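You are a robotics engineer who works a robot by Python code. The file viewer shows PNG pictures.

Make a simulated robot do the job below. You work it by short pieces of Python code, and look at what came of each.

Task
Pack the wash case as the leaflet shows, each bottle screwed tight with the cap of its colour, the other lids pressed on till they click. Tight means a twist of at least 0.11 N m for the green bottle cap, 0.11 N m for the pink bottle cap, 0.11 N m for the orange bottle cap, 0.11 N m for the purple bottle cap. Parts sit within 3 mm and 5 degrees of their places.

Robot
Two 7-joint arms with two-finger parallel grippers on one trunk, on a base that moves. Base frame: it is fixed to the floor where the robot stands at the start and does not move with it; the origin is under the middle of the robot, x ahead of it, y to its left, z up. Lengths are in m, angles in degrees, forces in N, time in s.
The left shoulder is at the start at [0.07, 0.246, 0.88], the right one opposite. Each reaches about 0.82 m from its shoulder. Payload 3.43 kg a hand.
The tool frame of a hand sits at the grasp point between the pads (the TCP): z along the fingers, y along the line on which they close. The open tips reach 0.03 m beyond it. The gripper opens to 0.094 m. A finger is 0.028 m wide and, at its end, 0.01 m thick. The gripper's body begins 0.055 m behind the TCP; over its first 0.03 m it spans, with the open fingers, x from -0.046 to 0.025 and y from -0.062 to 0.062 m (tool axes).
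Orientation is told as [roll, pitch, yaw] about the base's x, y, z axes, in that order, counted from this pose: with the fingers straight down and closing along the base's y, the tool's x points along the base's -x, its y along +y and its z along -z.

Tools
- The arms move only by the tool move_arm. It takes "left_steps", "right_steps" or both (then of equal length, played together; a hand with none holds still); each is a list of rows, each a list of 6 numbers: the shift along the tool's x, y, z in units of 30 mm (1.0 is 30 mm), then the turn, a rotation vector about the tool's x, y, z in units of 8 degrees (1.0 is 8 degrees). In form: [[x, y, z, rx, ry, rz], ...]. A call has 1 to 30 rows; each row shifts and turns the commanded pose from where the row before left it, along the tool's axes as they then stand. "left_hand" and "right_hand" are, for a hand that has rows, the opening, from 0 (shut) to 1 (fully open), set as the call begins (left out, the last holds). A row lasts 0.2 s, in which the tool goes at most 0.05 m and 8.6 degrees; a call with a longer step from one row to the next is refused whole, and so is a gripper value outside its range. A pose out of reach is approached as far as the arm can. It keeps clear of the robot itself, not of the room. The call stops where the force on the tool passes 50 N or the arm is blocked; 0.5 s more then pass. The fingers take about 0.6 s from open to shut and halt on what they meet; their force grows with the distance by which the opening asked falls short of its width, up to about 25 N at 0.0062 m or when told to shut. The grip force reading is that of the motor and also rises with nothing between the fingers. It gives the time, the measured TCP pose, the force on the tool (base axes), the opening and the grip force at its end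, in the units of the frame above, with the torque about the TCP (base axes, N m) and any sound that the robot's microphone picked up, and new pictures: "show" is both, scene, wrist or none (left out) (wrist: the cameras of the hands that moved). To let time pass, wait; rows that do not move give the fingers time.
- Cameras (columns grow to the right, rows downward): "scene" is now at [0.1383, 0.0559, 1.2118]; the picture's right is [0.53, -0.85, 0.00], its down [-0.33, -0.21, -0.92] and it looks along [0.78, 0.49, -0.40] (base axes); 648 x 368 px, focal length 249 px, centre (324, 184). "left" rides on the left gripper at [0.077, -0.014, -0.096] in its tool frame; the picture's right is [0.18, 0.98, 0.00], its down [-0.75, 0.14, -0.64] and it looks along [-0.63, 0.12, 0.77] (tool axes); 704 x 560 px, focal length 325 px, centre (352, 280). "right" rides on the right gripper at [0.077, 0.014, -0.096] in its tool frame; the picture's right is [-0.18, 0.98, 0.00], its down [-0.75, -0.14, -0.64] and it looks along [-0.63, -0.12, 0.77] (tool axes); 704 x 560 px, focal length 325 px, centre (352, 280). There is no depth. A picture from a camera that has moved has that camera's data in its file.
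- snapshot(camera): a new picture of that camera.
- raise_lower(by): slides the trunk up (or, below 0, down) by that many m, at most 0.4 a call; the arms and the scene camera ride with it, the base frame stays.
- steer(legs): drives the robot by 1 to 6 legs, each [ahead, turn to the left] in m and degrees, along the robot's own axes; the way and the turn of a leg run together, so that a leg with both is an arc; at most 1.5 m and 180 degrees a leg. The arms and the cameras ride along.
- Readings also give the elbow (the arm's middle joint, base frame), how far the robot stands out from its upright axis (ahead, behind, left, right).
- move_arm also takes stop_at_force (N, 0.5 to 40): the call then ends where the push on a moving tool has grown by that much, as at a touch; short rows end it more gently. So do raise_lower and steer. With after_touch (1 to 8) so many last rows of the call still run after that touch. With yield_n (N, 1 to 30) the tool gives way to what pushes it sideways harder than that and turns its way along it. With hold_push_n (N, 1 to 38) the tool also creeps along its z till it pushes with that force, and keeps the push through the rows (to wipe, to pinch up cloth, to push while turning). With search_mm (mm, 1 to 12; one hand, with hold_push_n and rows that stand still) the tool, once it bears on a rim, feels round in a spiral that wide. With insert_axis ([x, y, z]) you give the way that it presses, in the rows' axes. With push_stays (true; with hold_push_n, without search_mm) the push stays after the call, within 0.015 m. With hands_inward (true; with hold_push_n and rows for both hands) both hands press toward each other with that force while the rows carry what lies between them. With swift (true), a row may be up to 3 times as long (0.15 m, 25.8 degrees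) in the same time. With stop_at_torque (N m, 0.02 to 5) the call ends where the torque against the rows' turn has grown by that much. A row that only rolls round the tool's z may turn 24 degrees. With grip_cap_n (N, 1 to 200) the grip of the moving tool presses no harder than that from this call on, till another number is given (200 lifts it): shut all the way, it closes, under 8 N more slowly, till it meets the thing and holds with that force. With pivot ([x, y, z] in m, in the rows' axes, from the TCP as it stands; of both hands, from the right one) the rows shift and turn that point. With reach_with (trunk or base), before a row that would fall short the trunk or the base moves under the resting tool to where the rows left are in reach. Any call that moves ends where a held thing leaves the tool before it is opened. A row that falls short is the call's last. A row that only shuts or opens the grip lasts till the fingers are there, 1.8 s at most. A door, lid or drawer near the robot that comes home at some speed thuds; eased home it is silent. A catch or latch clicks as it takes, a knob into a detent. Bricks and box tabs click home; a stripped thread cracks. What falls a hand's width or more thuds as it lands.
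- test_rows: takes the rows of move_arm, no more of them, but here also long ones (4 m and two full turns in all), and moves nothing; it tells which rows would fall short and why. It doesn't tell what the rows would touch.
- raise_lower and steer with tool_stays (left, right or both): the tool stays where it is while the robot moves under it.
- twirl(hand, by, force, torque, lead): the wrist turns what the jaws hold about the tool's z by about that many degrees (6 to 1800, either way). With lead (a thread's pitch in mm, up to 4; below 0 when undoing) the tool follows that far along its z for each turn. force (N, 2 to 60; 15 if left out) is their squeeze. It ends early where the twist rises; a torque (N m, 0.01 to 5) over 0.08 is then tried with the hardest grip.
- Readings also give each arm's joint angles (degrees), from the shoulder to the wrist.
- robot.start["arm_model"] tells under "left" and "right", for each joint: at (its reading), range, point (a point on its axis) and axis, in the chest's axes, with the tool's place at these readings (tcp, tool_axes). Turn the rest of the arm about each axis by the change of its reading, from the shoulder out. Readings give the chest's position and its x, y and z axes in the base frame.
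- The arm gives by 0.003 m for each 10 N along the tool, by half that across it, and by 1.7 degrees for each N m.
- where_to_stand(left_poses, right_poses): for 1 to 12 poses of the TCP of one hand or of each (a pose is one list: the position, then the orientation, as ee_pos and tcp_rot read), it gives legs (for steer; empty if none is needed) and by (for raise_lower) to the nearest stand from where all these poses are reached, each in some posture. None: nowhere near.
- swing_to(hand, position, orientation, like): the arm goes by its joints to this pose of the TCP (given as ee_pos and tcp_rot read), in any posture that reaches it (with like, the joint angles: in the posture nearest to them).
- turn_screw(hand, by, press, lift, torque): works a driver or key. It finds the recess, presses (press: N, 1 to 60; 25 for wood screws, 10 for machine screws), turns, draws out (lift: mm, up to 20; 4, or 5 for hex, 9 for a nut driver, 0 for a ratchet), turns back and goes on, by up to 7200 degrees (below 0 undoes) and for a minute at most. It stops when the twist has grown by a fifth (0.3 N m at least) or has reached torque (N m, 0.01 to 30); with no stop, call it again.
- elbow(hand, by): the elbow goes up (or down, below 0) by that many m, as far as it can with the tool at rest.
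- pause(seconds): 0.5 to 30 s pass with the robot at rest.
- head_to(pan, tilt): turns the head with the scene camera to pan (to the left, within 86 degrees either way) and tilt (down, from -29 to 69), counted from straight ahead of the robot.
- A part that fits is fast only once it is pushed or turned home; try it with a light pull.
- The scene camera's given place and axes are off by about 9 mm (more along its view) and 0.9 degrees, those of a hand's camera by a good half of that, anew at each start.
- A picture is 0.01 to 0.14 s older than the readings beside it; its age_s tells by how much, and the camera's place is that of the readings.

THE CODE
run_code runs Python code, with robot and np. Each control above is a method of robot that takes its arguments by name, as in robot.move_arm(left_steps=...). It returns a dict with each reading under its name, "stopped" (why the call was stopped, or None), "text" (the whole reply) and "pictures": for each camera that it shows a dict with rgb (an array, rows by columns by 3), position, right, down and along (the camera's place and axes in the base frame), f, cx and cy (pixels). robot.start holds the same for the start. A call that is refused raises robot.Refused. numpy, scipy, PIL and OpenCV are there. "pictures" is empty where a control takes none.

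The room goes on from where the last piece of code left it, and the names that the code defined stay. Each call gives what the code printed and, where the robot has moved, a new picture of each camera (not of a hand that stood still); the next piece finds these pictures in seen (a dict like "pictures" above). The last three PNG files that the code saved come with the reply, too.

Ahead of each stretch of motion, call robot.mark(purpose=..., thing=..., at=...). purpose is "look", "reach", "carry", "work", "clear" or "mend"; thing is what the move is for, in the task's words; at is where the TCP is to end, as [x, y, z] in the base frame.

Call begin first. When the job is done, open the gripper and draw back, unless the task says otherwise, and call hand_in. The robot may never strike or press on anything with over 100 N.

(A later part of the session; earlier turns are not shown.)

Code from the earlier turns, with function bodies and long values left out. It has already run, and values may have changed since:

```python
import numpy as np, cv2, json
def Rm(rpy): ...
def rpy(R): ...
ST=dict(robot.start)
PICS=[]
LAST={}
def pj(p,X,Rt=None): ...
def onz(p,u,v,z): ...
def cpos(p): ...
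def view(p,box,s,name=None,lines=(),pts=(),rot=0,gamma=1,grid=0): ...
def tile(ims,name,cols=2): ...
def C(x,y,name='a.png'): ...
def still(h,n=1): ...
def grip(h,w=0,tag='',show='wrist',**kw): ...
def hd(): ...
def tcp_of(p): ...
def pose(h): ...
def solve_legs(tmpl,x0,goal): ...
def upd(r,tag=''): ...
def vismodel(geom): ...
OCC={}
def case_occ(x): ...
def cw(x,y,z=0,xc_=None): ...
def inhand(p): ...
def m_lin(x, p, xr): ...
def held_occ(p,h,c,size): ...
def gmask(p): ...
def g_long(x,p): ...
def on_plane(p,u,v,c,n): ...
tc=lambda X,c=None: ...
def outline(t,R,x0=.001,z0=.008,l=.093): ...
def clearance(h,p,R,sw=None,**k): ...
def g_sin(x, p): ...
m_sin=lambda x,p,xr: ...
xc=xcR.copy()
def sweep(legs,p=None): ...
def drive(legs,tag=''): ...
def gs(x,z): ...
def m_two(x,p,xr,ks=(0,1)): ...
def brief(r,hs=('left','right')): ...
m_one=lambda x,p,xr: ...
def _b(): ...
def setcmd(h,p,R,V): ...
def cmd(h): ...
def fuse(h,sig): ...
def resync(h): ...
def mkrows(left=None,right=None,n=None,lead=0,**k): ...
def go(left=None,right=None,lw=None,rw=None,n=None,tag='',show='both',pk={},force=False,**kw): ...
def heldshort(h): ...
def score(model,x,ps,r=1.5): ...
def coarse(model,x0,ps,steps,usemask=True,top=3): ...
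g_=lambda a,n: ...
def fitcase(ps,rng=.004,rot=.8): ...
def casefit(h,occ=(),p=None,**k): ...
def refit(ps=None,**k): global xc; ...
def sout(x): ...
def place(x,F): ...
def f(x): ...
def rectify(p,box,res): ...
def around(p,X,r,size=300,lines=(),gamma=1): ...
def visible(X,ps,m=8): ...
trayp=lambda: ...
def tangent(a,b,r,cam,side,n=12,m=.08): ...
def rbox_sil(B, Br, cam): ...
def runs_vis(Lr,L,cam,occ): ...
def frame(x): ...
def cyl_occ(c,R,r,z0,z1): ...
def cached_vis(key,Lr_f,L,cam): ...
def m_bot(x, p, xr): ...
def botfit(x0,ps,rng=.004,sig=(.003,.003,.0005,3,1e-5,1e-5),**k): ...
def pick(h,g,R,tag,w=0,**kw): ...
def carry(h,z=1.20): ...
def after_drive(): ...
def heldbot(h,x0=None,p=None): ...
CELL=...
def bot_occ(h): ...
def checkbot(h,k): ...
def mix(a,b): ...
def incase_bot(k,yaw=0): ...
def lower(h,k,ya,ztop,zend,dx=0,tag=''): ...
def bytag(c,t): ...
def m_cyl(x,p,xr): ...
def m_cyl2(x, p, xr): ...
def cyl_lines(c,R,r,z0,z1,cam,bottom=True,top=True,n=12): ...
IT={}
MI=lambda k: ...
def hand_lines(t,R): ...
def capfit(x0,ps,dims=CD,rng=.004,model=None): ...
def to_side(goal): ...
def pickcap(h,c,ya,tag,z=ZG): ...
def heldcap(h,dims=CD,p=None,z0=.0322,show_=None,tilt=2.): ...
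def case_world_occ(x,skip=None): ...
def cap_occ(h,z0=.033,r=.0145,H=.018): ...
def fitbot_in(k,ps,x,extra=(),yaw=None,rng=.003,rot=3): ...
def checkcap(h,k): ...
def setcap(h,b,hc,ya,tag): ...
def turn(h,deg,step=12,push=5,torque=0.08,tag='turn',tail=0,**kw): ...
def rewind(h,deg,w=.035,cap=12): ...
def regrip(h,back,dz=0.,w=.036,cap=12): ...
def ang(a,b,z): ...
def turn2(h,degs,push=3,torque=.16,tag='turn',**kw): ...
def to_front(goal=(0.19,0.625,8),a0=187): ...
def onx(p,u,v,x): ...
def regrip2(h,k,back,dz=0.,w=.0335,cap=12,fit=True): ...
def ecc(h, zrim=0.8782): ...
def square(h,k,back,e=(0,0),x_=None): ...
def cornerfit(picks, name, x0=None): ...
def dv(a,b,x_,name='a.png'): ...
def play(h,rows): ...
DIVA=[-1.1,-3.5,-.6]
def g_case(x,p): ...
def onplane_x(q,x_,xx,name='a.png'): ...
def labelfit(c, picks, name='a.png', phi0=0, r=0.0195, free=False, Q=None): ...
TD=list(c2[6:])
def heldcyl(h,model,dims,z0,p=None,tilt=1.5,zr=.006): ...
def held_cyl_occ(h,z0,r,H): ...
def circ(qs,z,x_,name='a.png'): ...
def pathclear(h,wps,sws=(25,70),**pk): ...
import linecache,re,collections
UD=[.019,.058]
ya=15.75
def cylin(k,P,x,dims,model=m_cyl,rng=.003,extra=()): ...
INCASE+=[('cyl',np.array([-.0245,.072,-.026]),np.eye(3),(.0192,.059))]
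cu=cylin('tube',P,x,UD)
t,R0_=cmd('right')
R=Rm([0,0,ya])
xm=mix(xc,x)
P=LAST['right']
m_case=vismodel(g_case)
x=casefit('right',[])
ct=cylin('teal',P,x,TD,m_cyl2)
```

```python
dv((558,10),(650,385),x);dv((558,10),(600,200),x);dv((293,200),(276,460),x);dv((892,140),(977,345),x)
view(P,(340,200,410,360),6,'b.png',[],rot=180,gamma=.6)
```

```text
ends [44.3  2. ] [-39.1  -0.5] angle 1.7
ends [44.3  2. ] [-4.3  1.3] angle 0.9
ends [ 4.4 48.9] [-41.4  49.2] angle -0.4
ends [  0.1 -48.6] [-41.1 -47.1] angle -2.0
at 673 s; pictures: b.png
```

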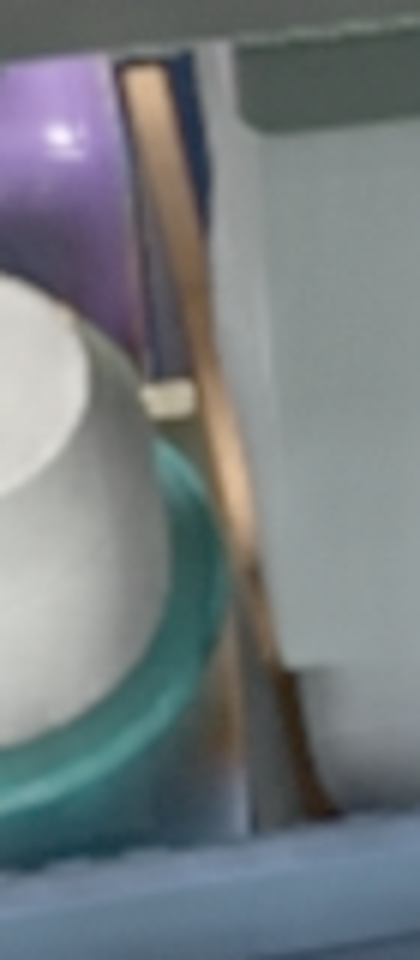

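```python
DIVA[:]=[-1.8,1.3,-.3];INCASE[8]=('cyl',np.array([-.0245,.0228,-.025]),np.eye(3),(.0195,.06));m_case=vismodel(g_case)
robot.mark(purpose='clear',thing='middle short divider',at=carry('right',1.2)[0].tolist())
r=go(right=[(cw(-.027,-.019,.03,xm),R),(cw(-.027,-.022,.10,xm),R),carry('right',1.205)],tag='afterdiv',pk=dict(blend=.012))
ims=[]
for k,phi in(('yellow',135),('red',195)):
    X=IT[k][:3]+[0,0,.035];out=[]
    for p in visible(X,[p for p in PICS if p['cam']!='scene' and p['id']>=60]):
        d=cpos(p)-X;az=np.degrees(np.arctan2(d[1],d[0]));el=np.degrees(np.arcsin(d[2]/np.linalg.norm(d)))
        if abs((az-phi+180)%360-180)<100 and el<75 and all(np.linalg.norm(cpos(p)-cpos(q))>.04 for q in out): out.append(p);print(k,p['id'],p['cam'],p.get('tag'),round(az),round(el),round(np.linalg.norm(d),2)) if len(out)<=8 else 0
    ims+=[around(p,X,.04,320,gamma=.9) for p in out[:8 if k=='yellow' else 4]]
tile(ims,'a.png',4)
```

```text
t 675.9 stopped:  base [0.1845, 0.631, 25.1]
  right [0.678, 0.6414, 1.2048] [0.1, 0.1, 25.3] F [-1.4, 0.0, 0.3] M [-0.02, -0.01, -0.02] w 0.0001 g 20.2 elb [0.4929, 0.3795, 1.4963] q [164, 26, 24, 110, -9, -80, 55]
yellow 234 right gripcaps 43 32 0.18
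yellow 135 right griporange -133 51 0.19
yellow 228 right precaps 44 45 0.22
yellow 133 right preorange -133 60 0.24
yellow 93 left side -177 59 0.49
yellow 224 left stand 179 71 0.45
yellow 281 right stand 131 17 0.7
yellow 311 right afterdiv 140 34 0.83
red 173 right griporangecap -134 37 0.16
red 103 right atpink -172 49 0.2
red 171 right preorangecap -132 52 0.21
red 102 right prepink -173 55 0.25
red 134 left preorange -144 43 0.66
red 93 left side -141 50 0.55
red 238 left liftcaps -129 57 0.5
red 94 right side -71 53 0.53
at 676 s; pictures: scene, right, a.png
```

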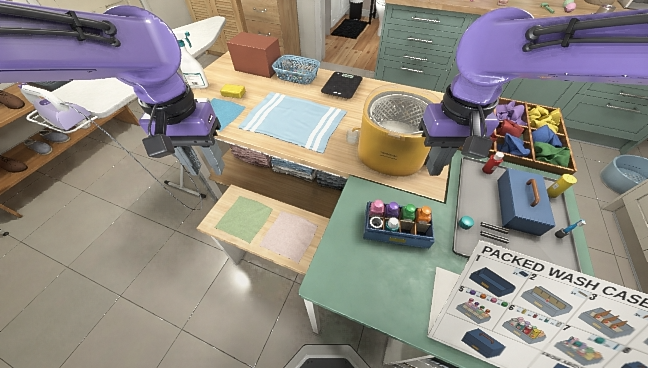

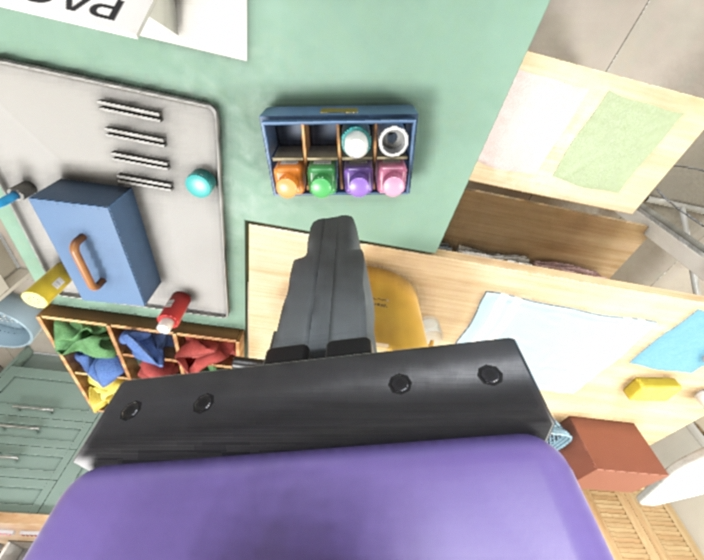

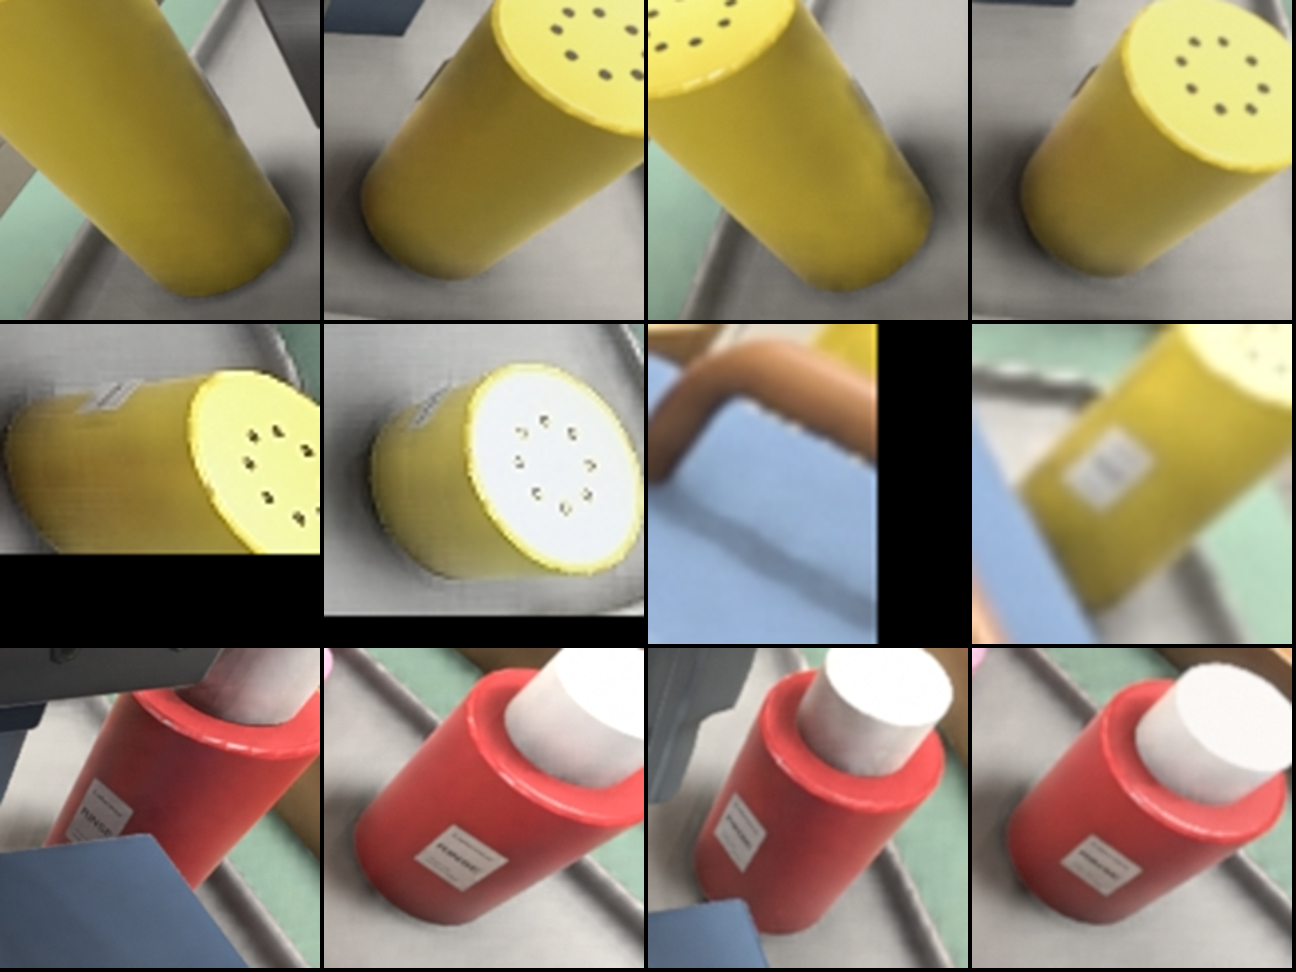

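```python
YD=[.0195,.0855];RD=[.0191,.069,.0122,.0186]
for i in(311,93,224,133,103,102,171): OCC[i]=[]
def locfit(k,i,dims,model):
    return capfit(np.r_[IT[k][:2],.8057,0,0,0],[PICS[i]],dims=dims,rng=.003,model=model)
cy={i:locfit('yellow',i,YD,m_cyl) for i in(311,93,224,133)};cr={i:locfit('red',i,RD,m_cyl2) for i in(103,171)}
labelfit(cr[103],[(455,823),(508,858),(466,892),(414,859)],phi0=190,r=.0193,free=True)
labelfit(cr[171],[(737,792),(767,835),(745,873),(714,830)],phi0=190,r=.0193,free=True)
labelfit(cy[311],[(1112,425),(1153,462),(1104,510),(1063,474)],phi0=135,r=.0197,free=True)
labelfit(cy[93],[(138,381),(116,407),(80,412),(104,386)],phi0=135,r=.0197,free=True)
H=np.array([onz(*C(*q),cy[133][2]+YD[1]) for q in((1194,42),(1223,42),(1251,61),(1263,88),(1251,108),(1220,109),(1191,88),(1181,61))]);c_=H.mean(0);print(c_,cy[133][:3])
print(np.round(np.degrees(np.arctan2(*(H-c_)[:,[1,0]].T))%360,1),np.round(np.linalg.norm(H-c_,axis=1)*1e3,1))
```

```text
cyl [1.1186 0.1851 0.8057] score 0.62
cyl [1.1173 0.1866 0.8052] score 0.55
cyl [1.1176 0.1867 0.805 ] score 0.8
cyl [1.1177 0.1862 0.8053] score 0.77
cyl [1.139  0.3989 0.8059] score 0.66
cyl [1.1367 0.3984 0.806 ] score 0.68
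label phi 203.2 w,z1,z0,dx,dy [12.3 46.9 26.2  0.   0.3] res [ 0.3 -0.5 -1.1 -0.6  1.2  0.7 -0.4  0.6  0.   0.1 -0.6]
label phi 200.9 w,z1,z0,dx,dy [12.9 46.1 26.4  0.1 -0. ] res [ 0.7  0.3 -0.2 -0.1  0.2  0.1 -0.8 -0.3  0.1 -0.  -0.5]
label phi 121.7 w,z1,z0,dx,dy [13.3 56.3 37.1 -0.2 -0.3] res [ 0.1 -0.1 -0.2 -0.   0.1  0.1  0.1  0.1 -0.1 -0.1 -0.4]
label phi 123.5 w,z1,z0,dx,dy [10.4 55.  38.7  0.   0.3] res [-0.3  0.1  0.3 -0.2 -0.1  0.   0.1  0.   0.   0.1 -1. ]
[1.1182 0.1868 0.8908] [1.1177 0.1862 0.8053]
[123.1  77.4  32.  347.9 304.2 257.4 211.9 168. ] [8.1 8.  8.  8.1 8.  8.1 8.  8.1]
at 676 s; pictures: none, as the robot has not moved
```

```python
robot.mark(purpose='reach',thing='red bottle and yellow shaker',at=[1.138,0.399,0.96])
r=to_side((.965,-.23,60));after_drive()
print(clearance('left',[1.138,.399,.907],[0,0,22]),clearance('right',[1.1175,.1865,.899],[0,0,123]))
print(pose('left')[0],pose('right')[0],ST['chest position'])
```

```text
legs [[0.0, -151.1], [0.33, 36.0], [0.32, 0.0], [0.569, 98.0], [0.158, 0.0]] clear 0.327 [0.455 0.815] ymin -0.33 boiler 0.051
t 691.6 stopped:  base [0.6015, -0.3217, 5.1]
  extra {'cut short': 'leg 4'}
['cut short: leg 4']
legs [[0.376, 18.117], [0.0, 36.783]] clear 0.307 [1.05  0.065] ymin -0.32 boiler 1.068
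t 696.2 stopped:  base [0.962, -0.2337, 61.0]
Traceback (most recent call last):
  File "code14", line 10, in snap
    for c in cams: upd(robot.snapshot(camera=c),tag)
                   ~~~^^^^^^^^^^^^^^^^^^^^^^^^^^^^^^
  File "code29", line 4, in upd
    LOG.append(r.get('text'));return _upd(r,tag)
                                     ~~~~^^^^^^^
  File "code7", line 25, in upd
    if c!='scene': q['tcp']=np.array(ST[c+'_ee_pos']);q['R']=Rm(ST[c+'_tcp_rot']);q['w']=ST[c+'_width']
                                                             ~~^^^^^^^^^^^^^^^^^^
  File "code7", line 8, in Rm
    def Rm(rpy): return Rot.from_euler('xyz',rpy,degrees=True).as_matrix()@RD
                        ~~~~~~~~~~~~~~~~~~~~~~~~~~~~~~~~~~~~~~~~~~~~~~~~~~^~~
ValueError: matmul: Input operand 1 has a mismatch in its core dimension 0, with gufunc signature (n?,k),(k,m?)->(n?,m?) (size 4 is different from 3)
at 696 s; pictures: scene, right, left
```

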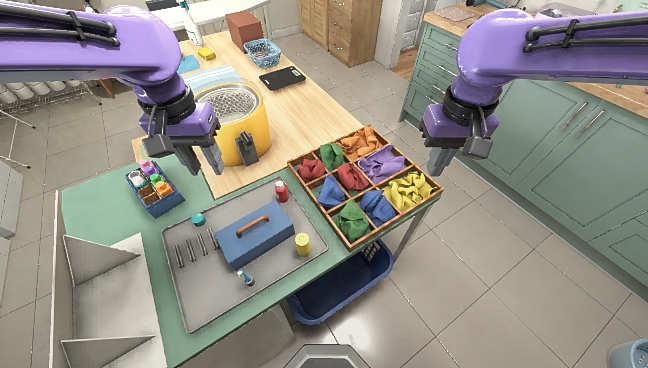

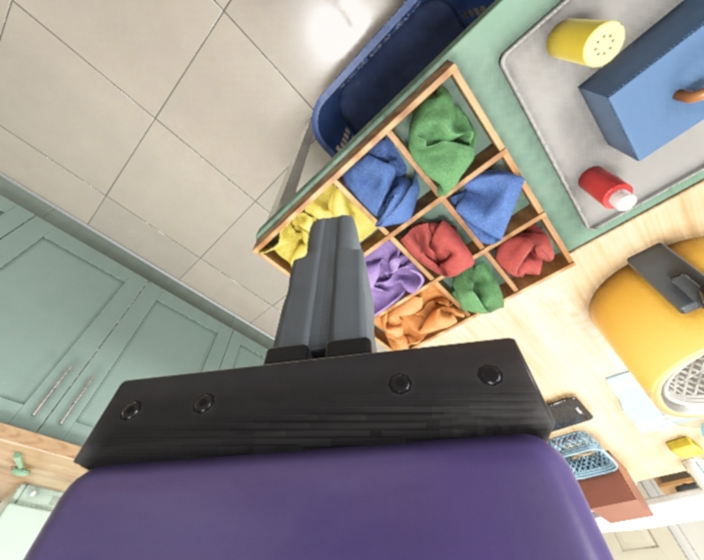

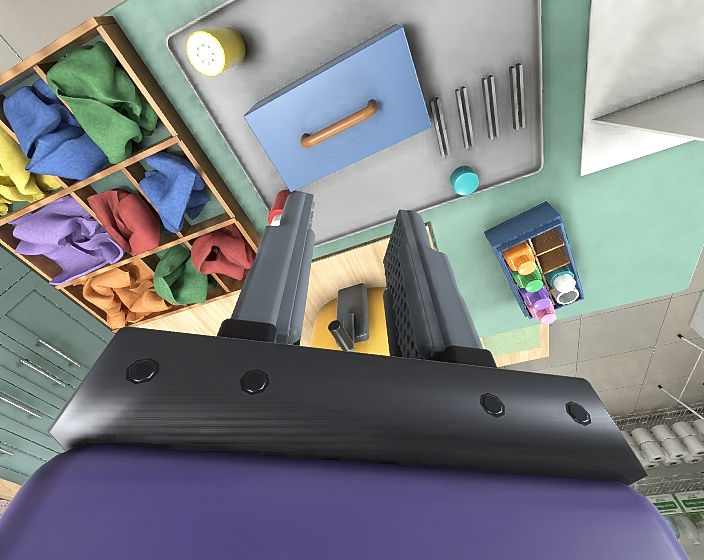

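```python
REDD=RD;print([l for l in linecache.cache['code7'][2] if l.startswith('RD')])
RD=np.diag([-1.,1.,-1.])
import ast,types,dis
def gl(code):
    s={i.argval for i in dis.get_instructions(code) if i.opname=='LOAD_GLOBAL'}
    for c in code.co_consts:
        if isinstance(c,types.CodeType): s|=gl(c)
    return s
used=collections.defaultdict(set)
for n_,f_ in list(globals().items()):
    if isinstance(f_,types.FunctionType) and f_.__code__.co_filename.startswith('code') and int(re.sub(r'\D','',f_.__code__.co_filename))<125:
        for g_n in gl(f_.__code__): used[g_n].add(n_)
assigned=set()
for k_,v_ in list(linecache.cache.items()):
    if k_.startswith('code') and len(v_)>2 and int(re.sub(r'\D','',k_))>=112:
        try: c_=compile(''.join(v_[2]),'x','exec');assigned|={i.argval for i in dis.get_instructions(c_) if i.opname in('STORE_NAME','STORE_GLOBAL')}
        except Exception as e: pass
print({n_:sorted(used[n_])[:6] for n_ in assigned&set(used)})
after_drive()
print(clearance('left',[1.138,.399,.907],[0,0,22]),clearance('right',[1.1175,.1865,.899],[0,0,123]))
print(pose('left')[0],pose('right')[0],cmd('left')[0],cmd('right')[0],rpy(cmd('left')[1]),rpy(cmd('right')[1]),ST['chest position'])
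```

```text
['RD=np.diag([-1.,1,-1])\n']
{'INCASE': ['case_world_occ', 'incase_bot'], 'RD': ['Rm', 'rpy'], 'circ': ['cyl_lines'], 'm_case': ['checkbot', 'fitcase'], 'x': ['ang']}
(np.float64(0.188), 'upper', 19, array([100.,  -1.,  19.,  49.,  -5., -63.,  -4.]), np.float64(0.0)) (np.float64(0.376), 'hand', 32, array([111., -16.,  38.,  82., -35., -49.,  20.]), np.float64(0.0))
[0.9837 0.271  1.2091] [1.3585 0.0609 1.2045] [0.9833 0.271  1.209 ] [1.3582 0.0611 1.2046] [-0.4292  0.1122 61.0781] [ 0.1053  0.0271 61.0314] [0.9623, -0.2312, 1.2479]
at 696 s; pictures: none, as the robot has not moved
```

```python
g1=np.r_[1.138,.3988,.955];g2=np.r_[1.1176,.1865,.95]
L=[(g1+[-.015,-.01,.09],[0,0,28]),(g1,[0,0,22])];Rr=[(g2+[.025,-.015,.09],[0,0,113]),(g2,[0,0,123])]
print(robot.test_rows(**mkrows(L+[(np.r_[g1[:2],.906],)],Rr+[(np.r_[g2[:2],.898],)]))['text'])
robot.mark(purpose='reach',thing='red bottle and yellow shaker',at=g1.tolist())
r=go(left=L,right=Rr,lw=.040,rw=.054,tag='prery')
Pl,Pr=LAST['left'],LAST['right'];OCC[Pl['id']]=[];OCC[Pr['id']]=[]
c1=capfit(np.r_[g1[:2],.8057,0,0,0],[Pl],dims=REDD,model=m_cyl2);c2_=capfit(np.r_[g2[:2],.8057,0,0,0],[Pr],dims=YD)
tile([around(Pl,c1[:3]+[0,0,.05],.05,640,[pj(Pl,l) for l in m_cyl2(c1,Pl,c1)]),around(Pr,c2_[:3]+[0,0,.05],.05,640,[pj(Pr,l) for l in m_cyl(c2_,Pr,c2_)])],'a.png')
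```

```text
every row is in reach
t 699.2 stopped:  base [0.962, -0.2337, 61.0]
  left [1.1391, 0.399, 0.9547] [0.1, 0.0, 21.7] F [-0.3, -0.1, 0.6] M [-0.01, -0.04, -0.02] w 0.0398 g 0.0 elb [0.9193, 0.1982, 1.3029] q [106, 3, 24, 54, -11, -68, 1]
  right [1.1162, 0.1868, 0.9499] [0.0, -0.3, 122.9] F [0.3, -0.1, -0.1] M [-0.01, 0.03, 0.01] w 0.0536 g 0.0 elb [1.2722, -0.0267, 1.3485] q [116, -11, 44, 86, -36, -56, 23]
cyl [1.1385 0.3987 0.8053] score 0.65
cyl [1.1161 0.1866 0.8062] score 0.82
at 699 s; pictures: scene, right, left, a.png
```

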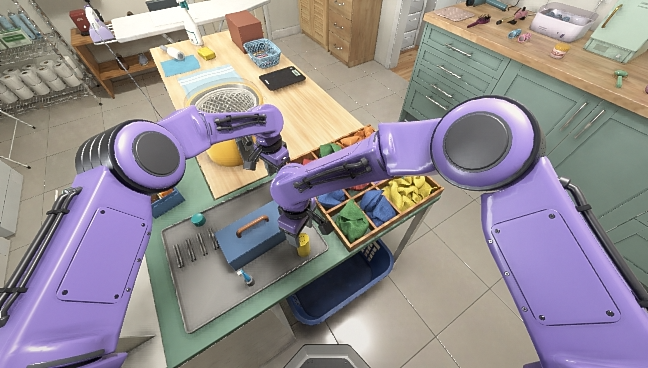

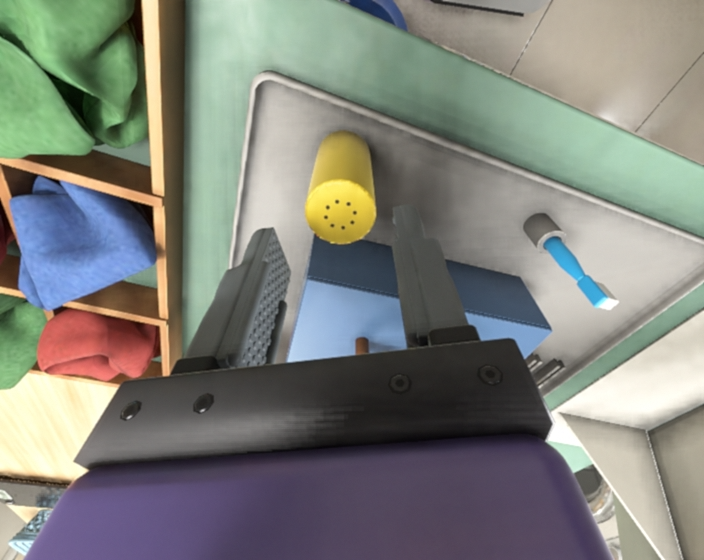

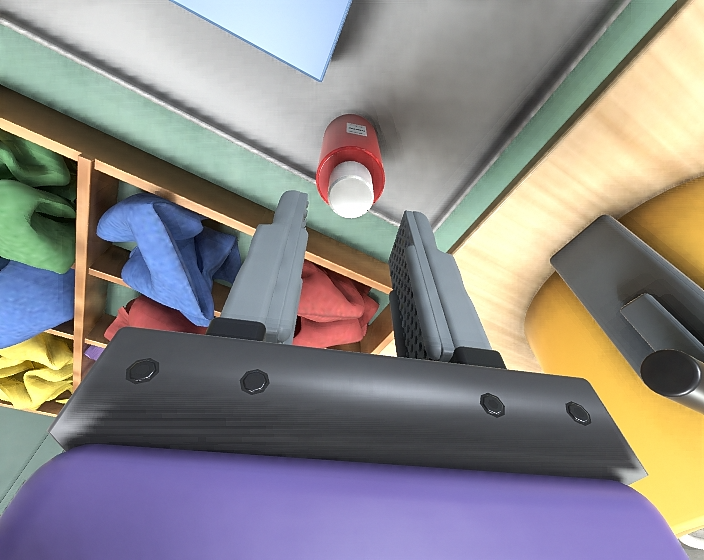

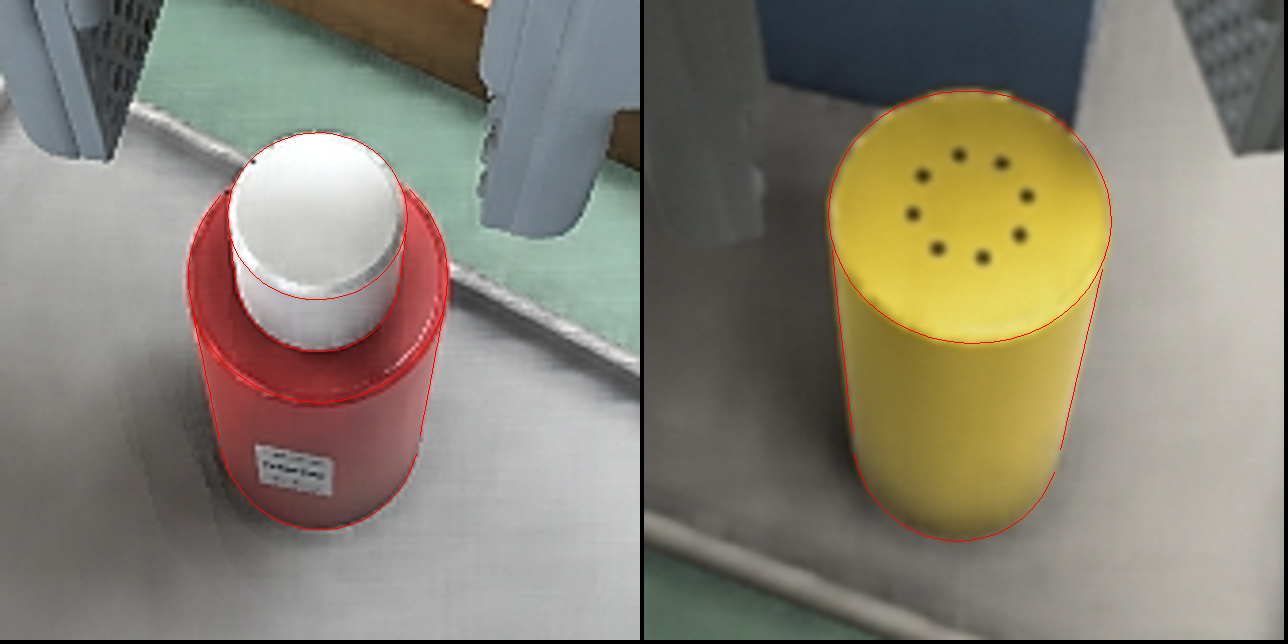

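```python
lr=labelfit(c1,[(255,444),(333,459),(332,497),(260,481)],phi0=200,r=.0193,free=True)
def holes(qs,z,name='a.png'):
    H=np.array([onz(*C(*q,name),z) for q in qs]);c_=H.mean(0);a=np.arctan2(*(H-c_)[:,[1,0]].T);m=np.degrees(np.angle(np.exp(8j*a).sum()))/8;print('holes centre',c_,'angle mod 45',round(m%45,1));return c_,m
holes([(959,155),(1002,163),(1027,196),(1019,235),(983,257),(937,248),(913,214),(923,176)],c2_[2]+YD[1])
G1=np.r_[c1[:2],.9065];G2=np.r_[c2_[:2],.8985]
robot.mark(purpose='reach',thing='red bottle and yellow shaker',at=G1.tolist())
r=go(left=[(G1,[0,0,22])],right=[(G2,[0,0,123])],tag='atry',show='wrist',pk=dict(dp=.008),stop_at_force=5);assert not r['stopped']
r=upd(robot.move_arm(**still('left'),**still('right'),left_hand=0,right_hand=0,show='wrist'),'gripry');brief(r)
zr_=tcp_of(LAST['left'])[0][2]-.8057;zy_=tcp_of(LAST['right'])[0][2]-.8057;print(zr_,zy_)
hr,i1=heldcyl('left',m_cyl2,REDD,zr_,zr=.002);hy,i2=heldcyl('right',m_cyl,YD,zy_,zr=.002);tile([i1,i2],'a.png')
```

```text
label phi 201.4 w,z1,z0,dx,dy [12.2 45.6 25.2  0.1  0.2] res [ 0.1  0.1  0.  -0.2 -0.1  0.1 -0.  -0.1  0.   0.1 -0.7]
holes centre [1.116  0.1872 0.8917] angle mod 45 32.5
t 701.9 stopped:  base [0.962, -0.2337, 61.0]
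  left [1.1395, 0.3988, 0.9079] [0.0, 0.1, 21.7] F [0.6, -0.5, -0.3] M [-0.01, 0.0, -0.01] w 0.0398 g 0.0 elb [0.928, 0.2003, 1.2661] q [99, 1, 24, 49, -12, -65, -1]
  right [1.1171, 0.1879, 0.8983] [0.1, -0.2, 122.9] F [-0.7, 0.0, -0.4] M [-0.01, -0.02, -0.03] w 0.0536 g 0.1 elb [1.2624, -0.0137, 1.3151] q [109, -15, 40, 82, -38, -51, 22]
t 702.5 stopped:  base [0.962, -0.2337, 61.0]
  left [1.1396, 0.3989, 0.9079] [0.0, 0.1, 22.2] F [0.3, -0.2, 1.6] M [-0.01, 0.0, 0.03] w 0.0231 g 24.9 elb [0.928, 0.2003, 1.2661] q [99, 1, 24, 48, -11, -65, -1]
  right [1.1171, 0.1878, 0.898] [0.1, -0.2, 122.9] F [0.5, 0.1, -0.8] M [-0.02, 0.0, 0.0] w 0.0378 g 25.2 elb [1.2624, -0.0137, 1.3151] q [109, -15, 40, 82, -38, -51, 22]
  extra {'left_mean force': [0.05, 0.25, 0.19], 'right_mean force': [0.21, 0.34, 0.54]}
0.10230027676116837 0.09201025545415731
left in hand [  0.0006   0.0007   0.1031   0.     179.8152   0.4696] score 0.35
right in hand [ -0.0001  -0.0001   0.0914   0.     180.2408  -0.265 ] score 0.54
at 702 s; pictures: scene, right, left, a.png
```

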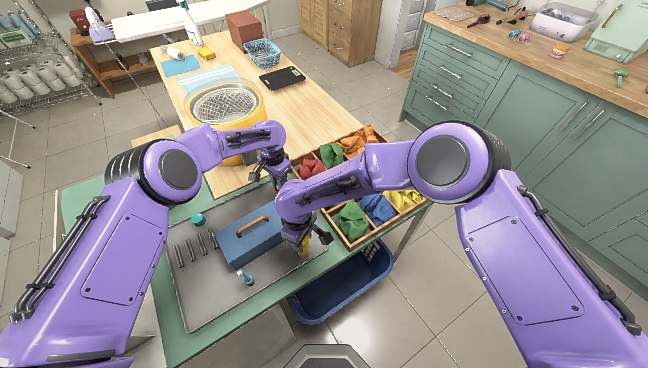

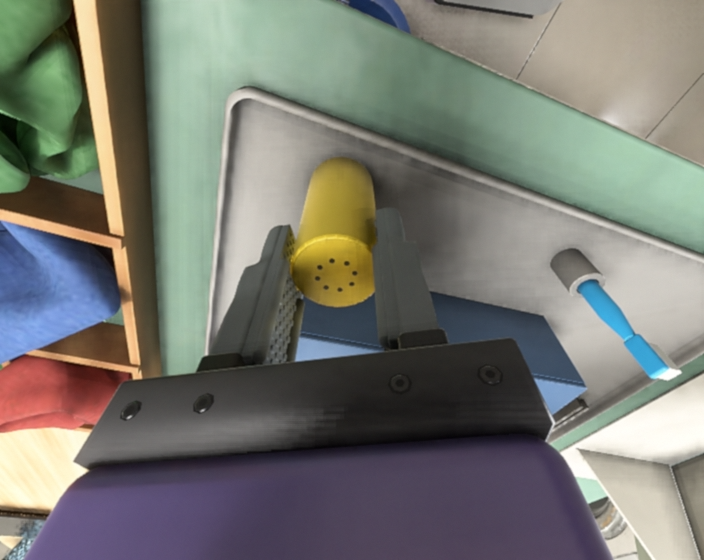

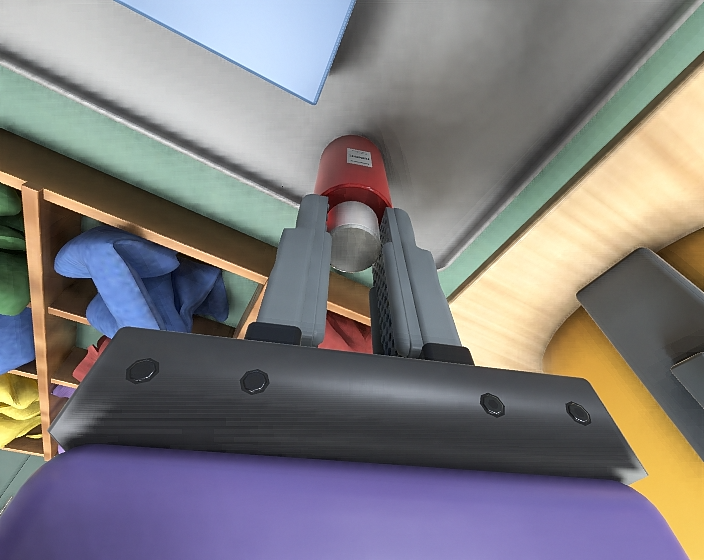

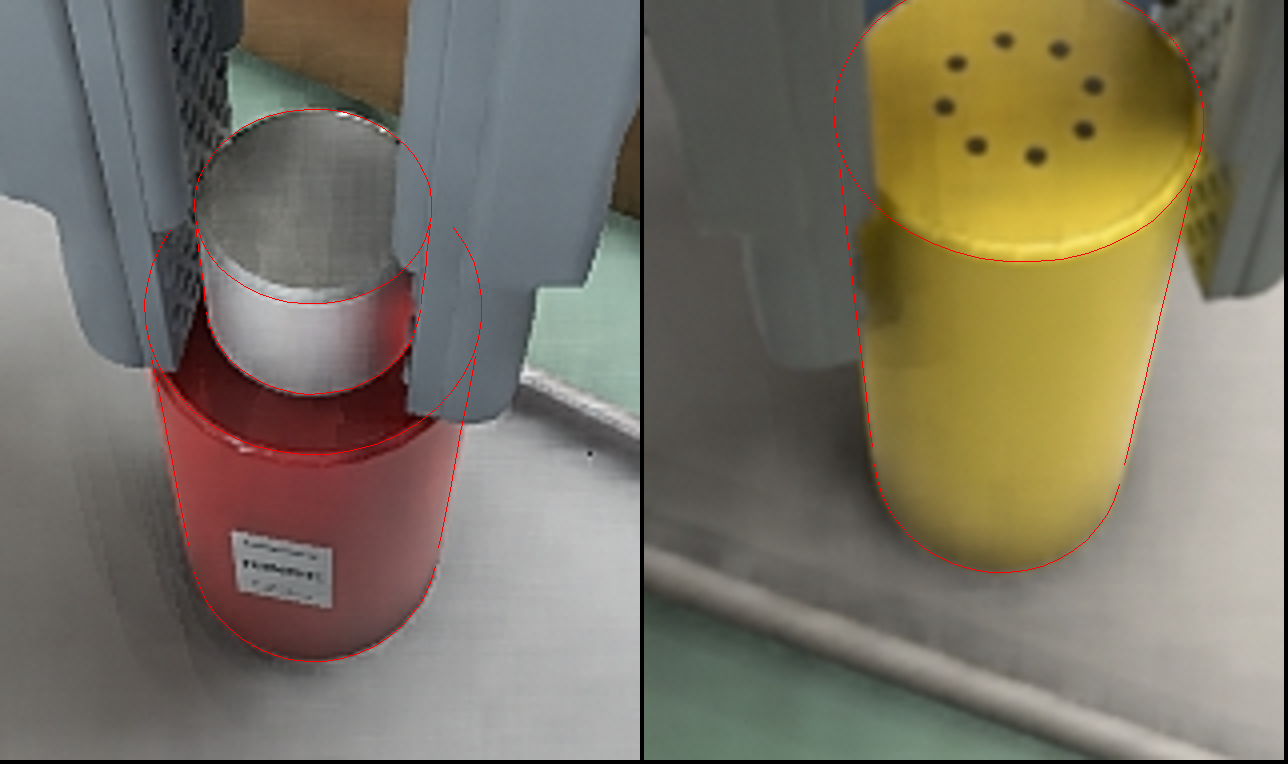

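```python
robot.mark(purpose='carry',thing='red bottle and yellow shaker',at=[0.736,0.62,0.98])
L=[(G1+[0,0,.12],[0,0,22]),(G1+[-.06,-.05,.25],[0,0,42]),carry('left',1.21)]
Rr=[(G2+[0,0,.12],[0,0,123]),(G2+[.09,-.05,.25],[0,0,123]),(carry('right',1.21)[0],[0,0,123])]
r=go(left=L,right=Rr,tag='liftry',pk=dict(dp=.03))
hr,i1=heldcyl('left',m_cyl2,REDD,zr_);hy,i2=heldcyl('right',m_cyl,YD,zy_);tile([i1,i2],'a.png')
a0=187;legs=solve_legs(lambda x:[[0,a0-hd()],[x[0],0],[.52,90-a0],[x[1],0]],[.55,.4],[0.10,0.40,90]);print(legs,sweep(legs))
for base in((.19,.632,0),(.19,.632,4)):
    print([clearance(h,cw(*CELL[k],.045),[0,0,y_],sw=sw,base=base) for h,k,y_,sw in(('left','red',16,20),('right','yellow',196,70))])
```

```text
t 704.8 stopped: stopped in row 10 (left hand): the held thing left the tool; the commanded pose is now the base [0.962, -0.2337, 61.0]
  left [1.1151, 0.3802, 1.0741] [0.1, -0.3, 29.9] F [-0.2, 1.2, -0.3] M [-0.03, 0.0, 0.02] w 0.0001 g 19.3 elb [0.8786, 0.1762, 1.4003] q [127, 8, 24, 71, -7, -73, 12]
  right [1.161, 0.1655, 1.0808] [0.0, -0.3, 122.7] F [-0.5, 0.5, -0.5] M [-0.01, -0.03, -0.01] w 0.0378 g 24.8 elb [1.3192, -0.09, 1.4307] q [132, 4, 50, 98, -26, -68, 22]
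left in hand [ -0.0003  -0.001    0.1016   0.     179.8733  -0.2428] score 0.1
right in hand [ -0.0005  -0.0001   0.0924   0.     179.9084  -0.1303] score 0.52
[[0.0, 126.0], [0.5211969008481319, 0.0], [0.52, -97.0], [0.3922637227990337, 0.0]] [('lh', np.float64(0.076)), ('rh', np.float64(0.316)), ('le', np.float64(0.07)), ('re', np.float64(0.681))]
[(np.float64(0.064), 'cam', 20, array([107., -16.,  25.,  63., -12., -55.,  72.]), np.float64(0.0)), (np.float64(0.037), 'fore', 70, array([  89.,   14.,   65.,   70.,  -60.,  -78., -120.]), np.float64(0.0))]
[(np.float64(0.064), 'cam', 20, array([104., -21.,  25.,  56.,  -9., -59.,  71.]), np.float64(0.0)), (np.float64(0.04), 'fore', 70, array([  90.,   21.,   64.,   76.,  -62.,  -77., -117.]), np.float64(0.0))]
at 705 s; pictures: scene, right, left, a.png
```

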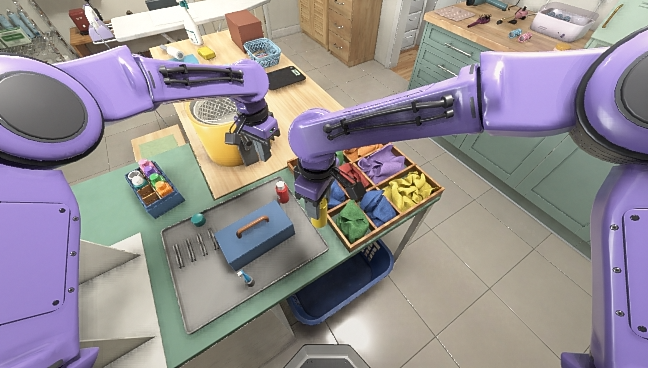

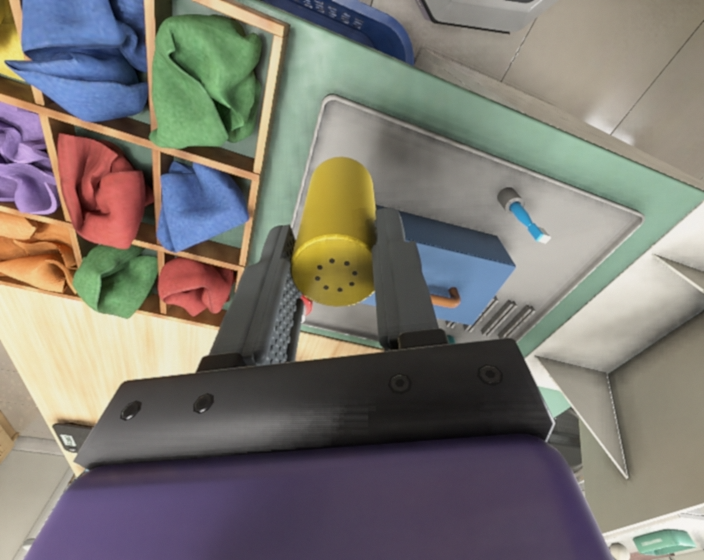

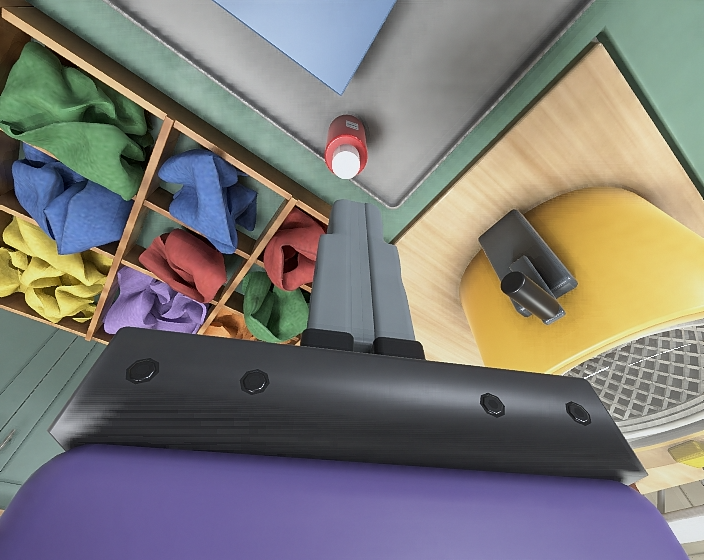

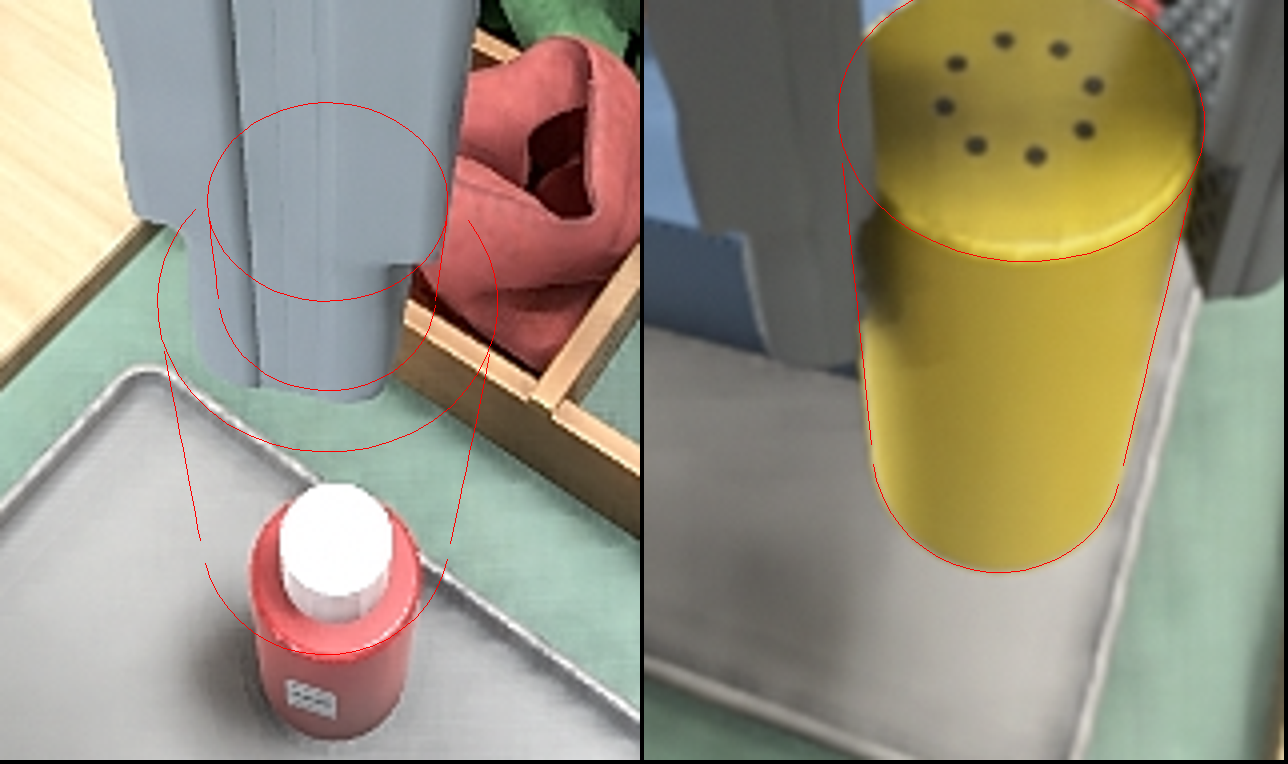

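```python
print(r['text'])
Pl=LAST['left'];OCC[Pl['id']]=[];c1b=capfit(np.r_[c1[:2],.8057,0,0,0],[Pl],dims=REDD,model=m_cyl2,rng=.01);print('before',c1[:3])
tile([around(Pl,c1b[:3]+[0,0,.045],.04,900,[pj(Pl,l) for l in m_cyl2(c1b,Pl,c1b)])],'a.png')
```

```text
time: 704.8
left_ee_pos: [1.1151, 0.3802, 1.0741]
left_tcp_rot: [0.1, -0.3, 29.9]
left_wrist_force: [-0.2, 1.2, -0.3]
left_moment: [-0.03, 0.0, 0.02]
left_width: 0.0001
left_grip_force: 19.3
left_joint angles: [127.0, 7.6, 24.4, 71.4, -7.1, -72.7, 12.4]
left_elbow: [0.8786, 0.1762, 1.4003]
right_ee_pos: [1.161, 0.1655, 1.0808]
right_tcp_rot: [0.0, -0.3, 122.7]
right_wrist_force: [-0.5, 0.5, -0.5]
right_moment: [-0.01, -0.03, -0.01]
right_width: 0.0378
right_grip_force: 24.8
right_joint angles: [132.4, 3.6, 50.5, 97.8, -25.8, -68.1, 21.6]
right_elbow: [1.3192, -0.09, 1.4307]
left joints allow a turn about the tool's z of: [210.0, -180.0]
right joints allow a turn about the tool's z of: [110.0, -250.0]
trunk travel left (down, up): [-0.828, 0.012]
robot x, y, heading: [0.962, -0.2337, 61.0]
stands out: [0.668, 0.272, 0.343, 0.315]
chest position: [0.9626, -0.2282, 1.2474]
chest axes: [[0.4875, 0.8731, -0.0024], [-0.8731, 0.4875, -0.0015], [-0.0001, 0.0028, 1.0]]
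head pan, tilt: [0.0, 52.0]
stops so far: 2
stopped in row 10 (left hand): the held thing left the tool; the commanded pose is now the measured one
cyl [1.1398 0.3971 0.8053] score 0.8
before [1.1385 0.3987 0.8053]
at 705 s; pictures: a.png
```

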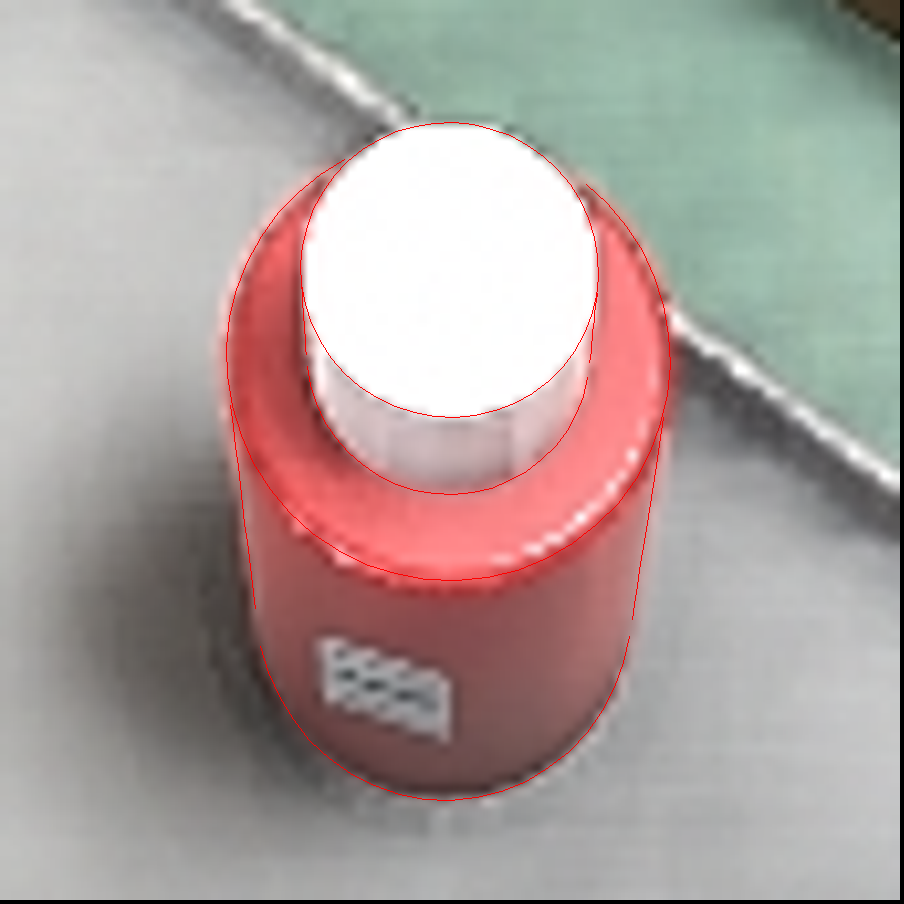

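```python
labelfit(c1b,[(317,637),(451,678),(450,742),(323,703)],phi0=200,r=.0193,free=True)
resync('left');resync('right')
g1=np.r_[c1b[:2],.945]
robot.mark(purpose='mend',thing='red bottle',at=g1.tolist())
r=go(left=[(g1+[-.003,-.002,.05],[0,0,24]),(g1,[0,0,22])],right=[(carry('right',1.21)[0],[0,0,123])],lw=.038,tag='prered2',pk=dict(dp=.025))
Pl=LAST['left'];OCC[Pl['id']]=[];c1=capfit(np.r_[c1b[:2],.8057,0,0,0],[Pl],dims=REDD,model=m_cyl2)
hy,i2=heldcyl('right',m_cyl,YD,zy_)
tile([around(Pl,c1[:3]+[0,0,.05],.045,800,[pj(Pl,l) for l in m_cyl2(c1,Pl,c1)])],'a.png')
```

```text
label phi 204.3 w,z1,z0,dx,dy [12.4 45.2 24.7 -0.1  0.2] res [-0.   0.  -0.1 -0.  -0.  -0.1  0.1  0.1 -0.   0.1 -0.6]
t 707.6 stopped:  base [0.962, -0.2337, 61.0]
  left [1.1398, 0.3945, 0.9479] [0.1, -0.1, 21.8] F [0.3, 0.3, -1.1] M [-0.04, 0.01, 0.02] w 0.0382 g 0.0 elb [0.9202, 0.2007, 1.299] q [106, 2, 24, 54, -11, -66, 1]
  right [1.3561, 0.0606, 1.209] [-0.1, -0.2, 123.3] F [-0.3, 0.0, -1.1] M [-0.01, 0.01, -0.01] w 0.0378 g 24.5 elb [1.4179, -0.2642, 1.447] q [154, 40, 40, 110, -20, -93, 10]
cyl [1.1398 0.3963 0.8052] score 0.66
right in hand [  0.0001  -0.0001   0.0921   0.     179.8819   0.0496] score 0.5
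at 708 s; pictures: scene, right, left, a.png
```

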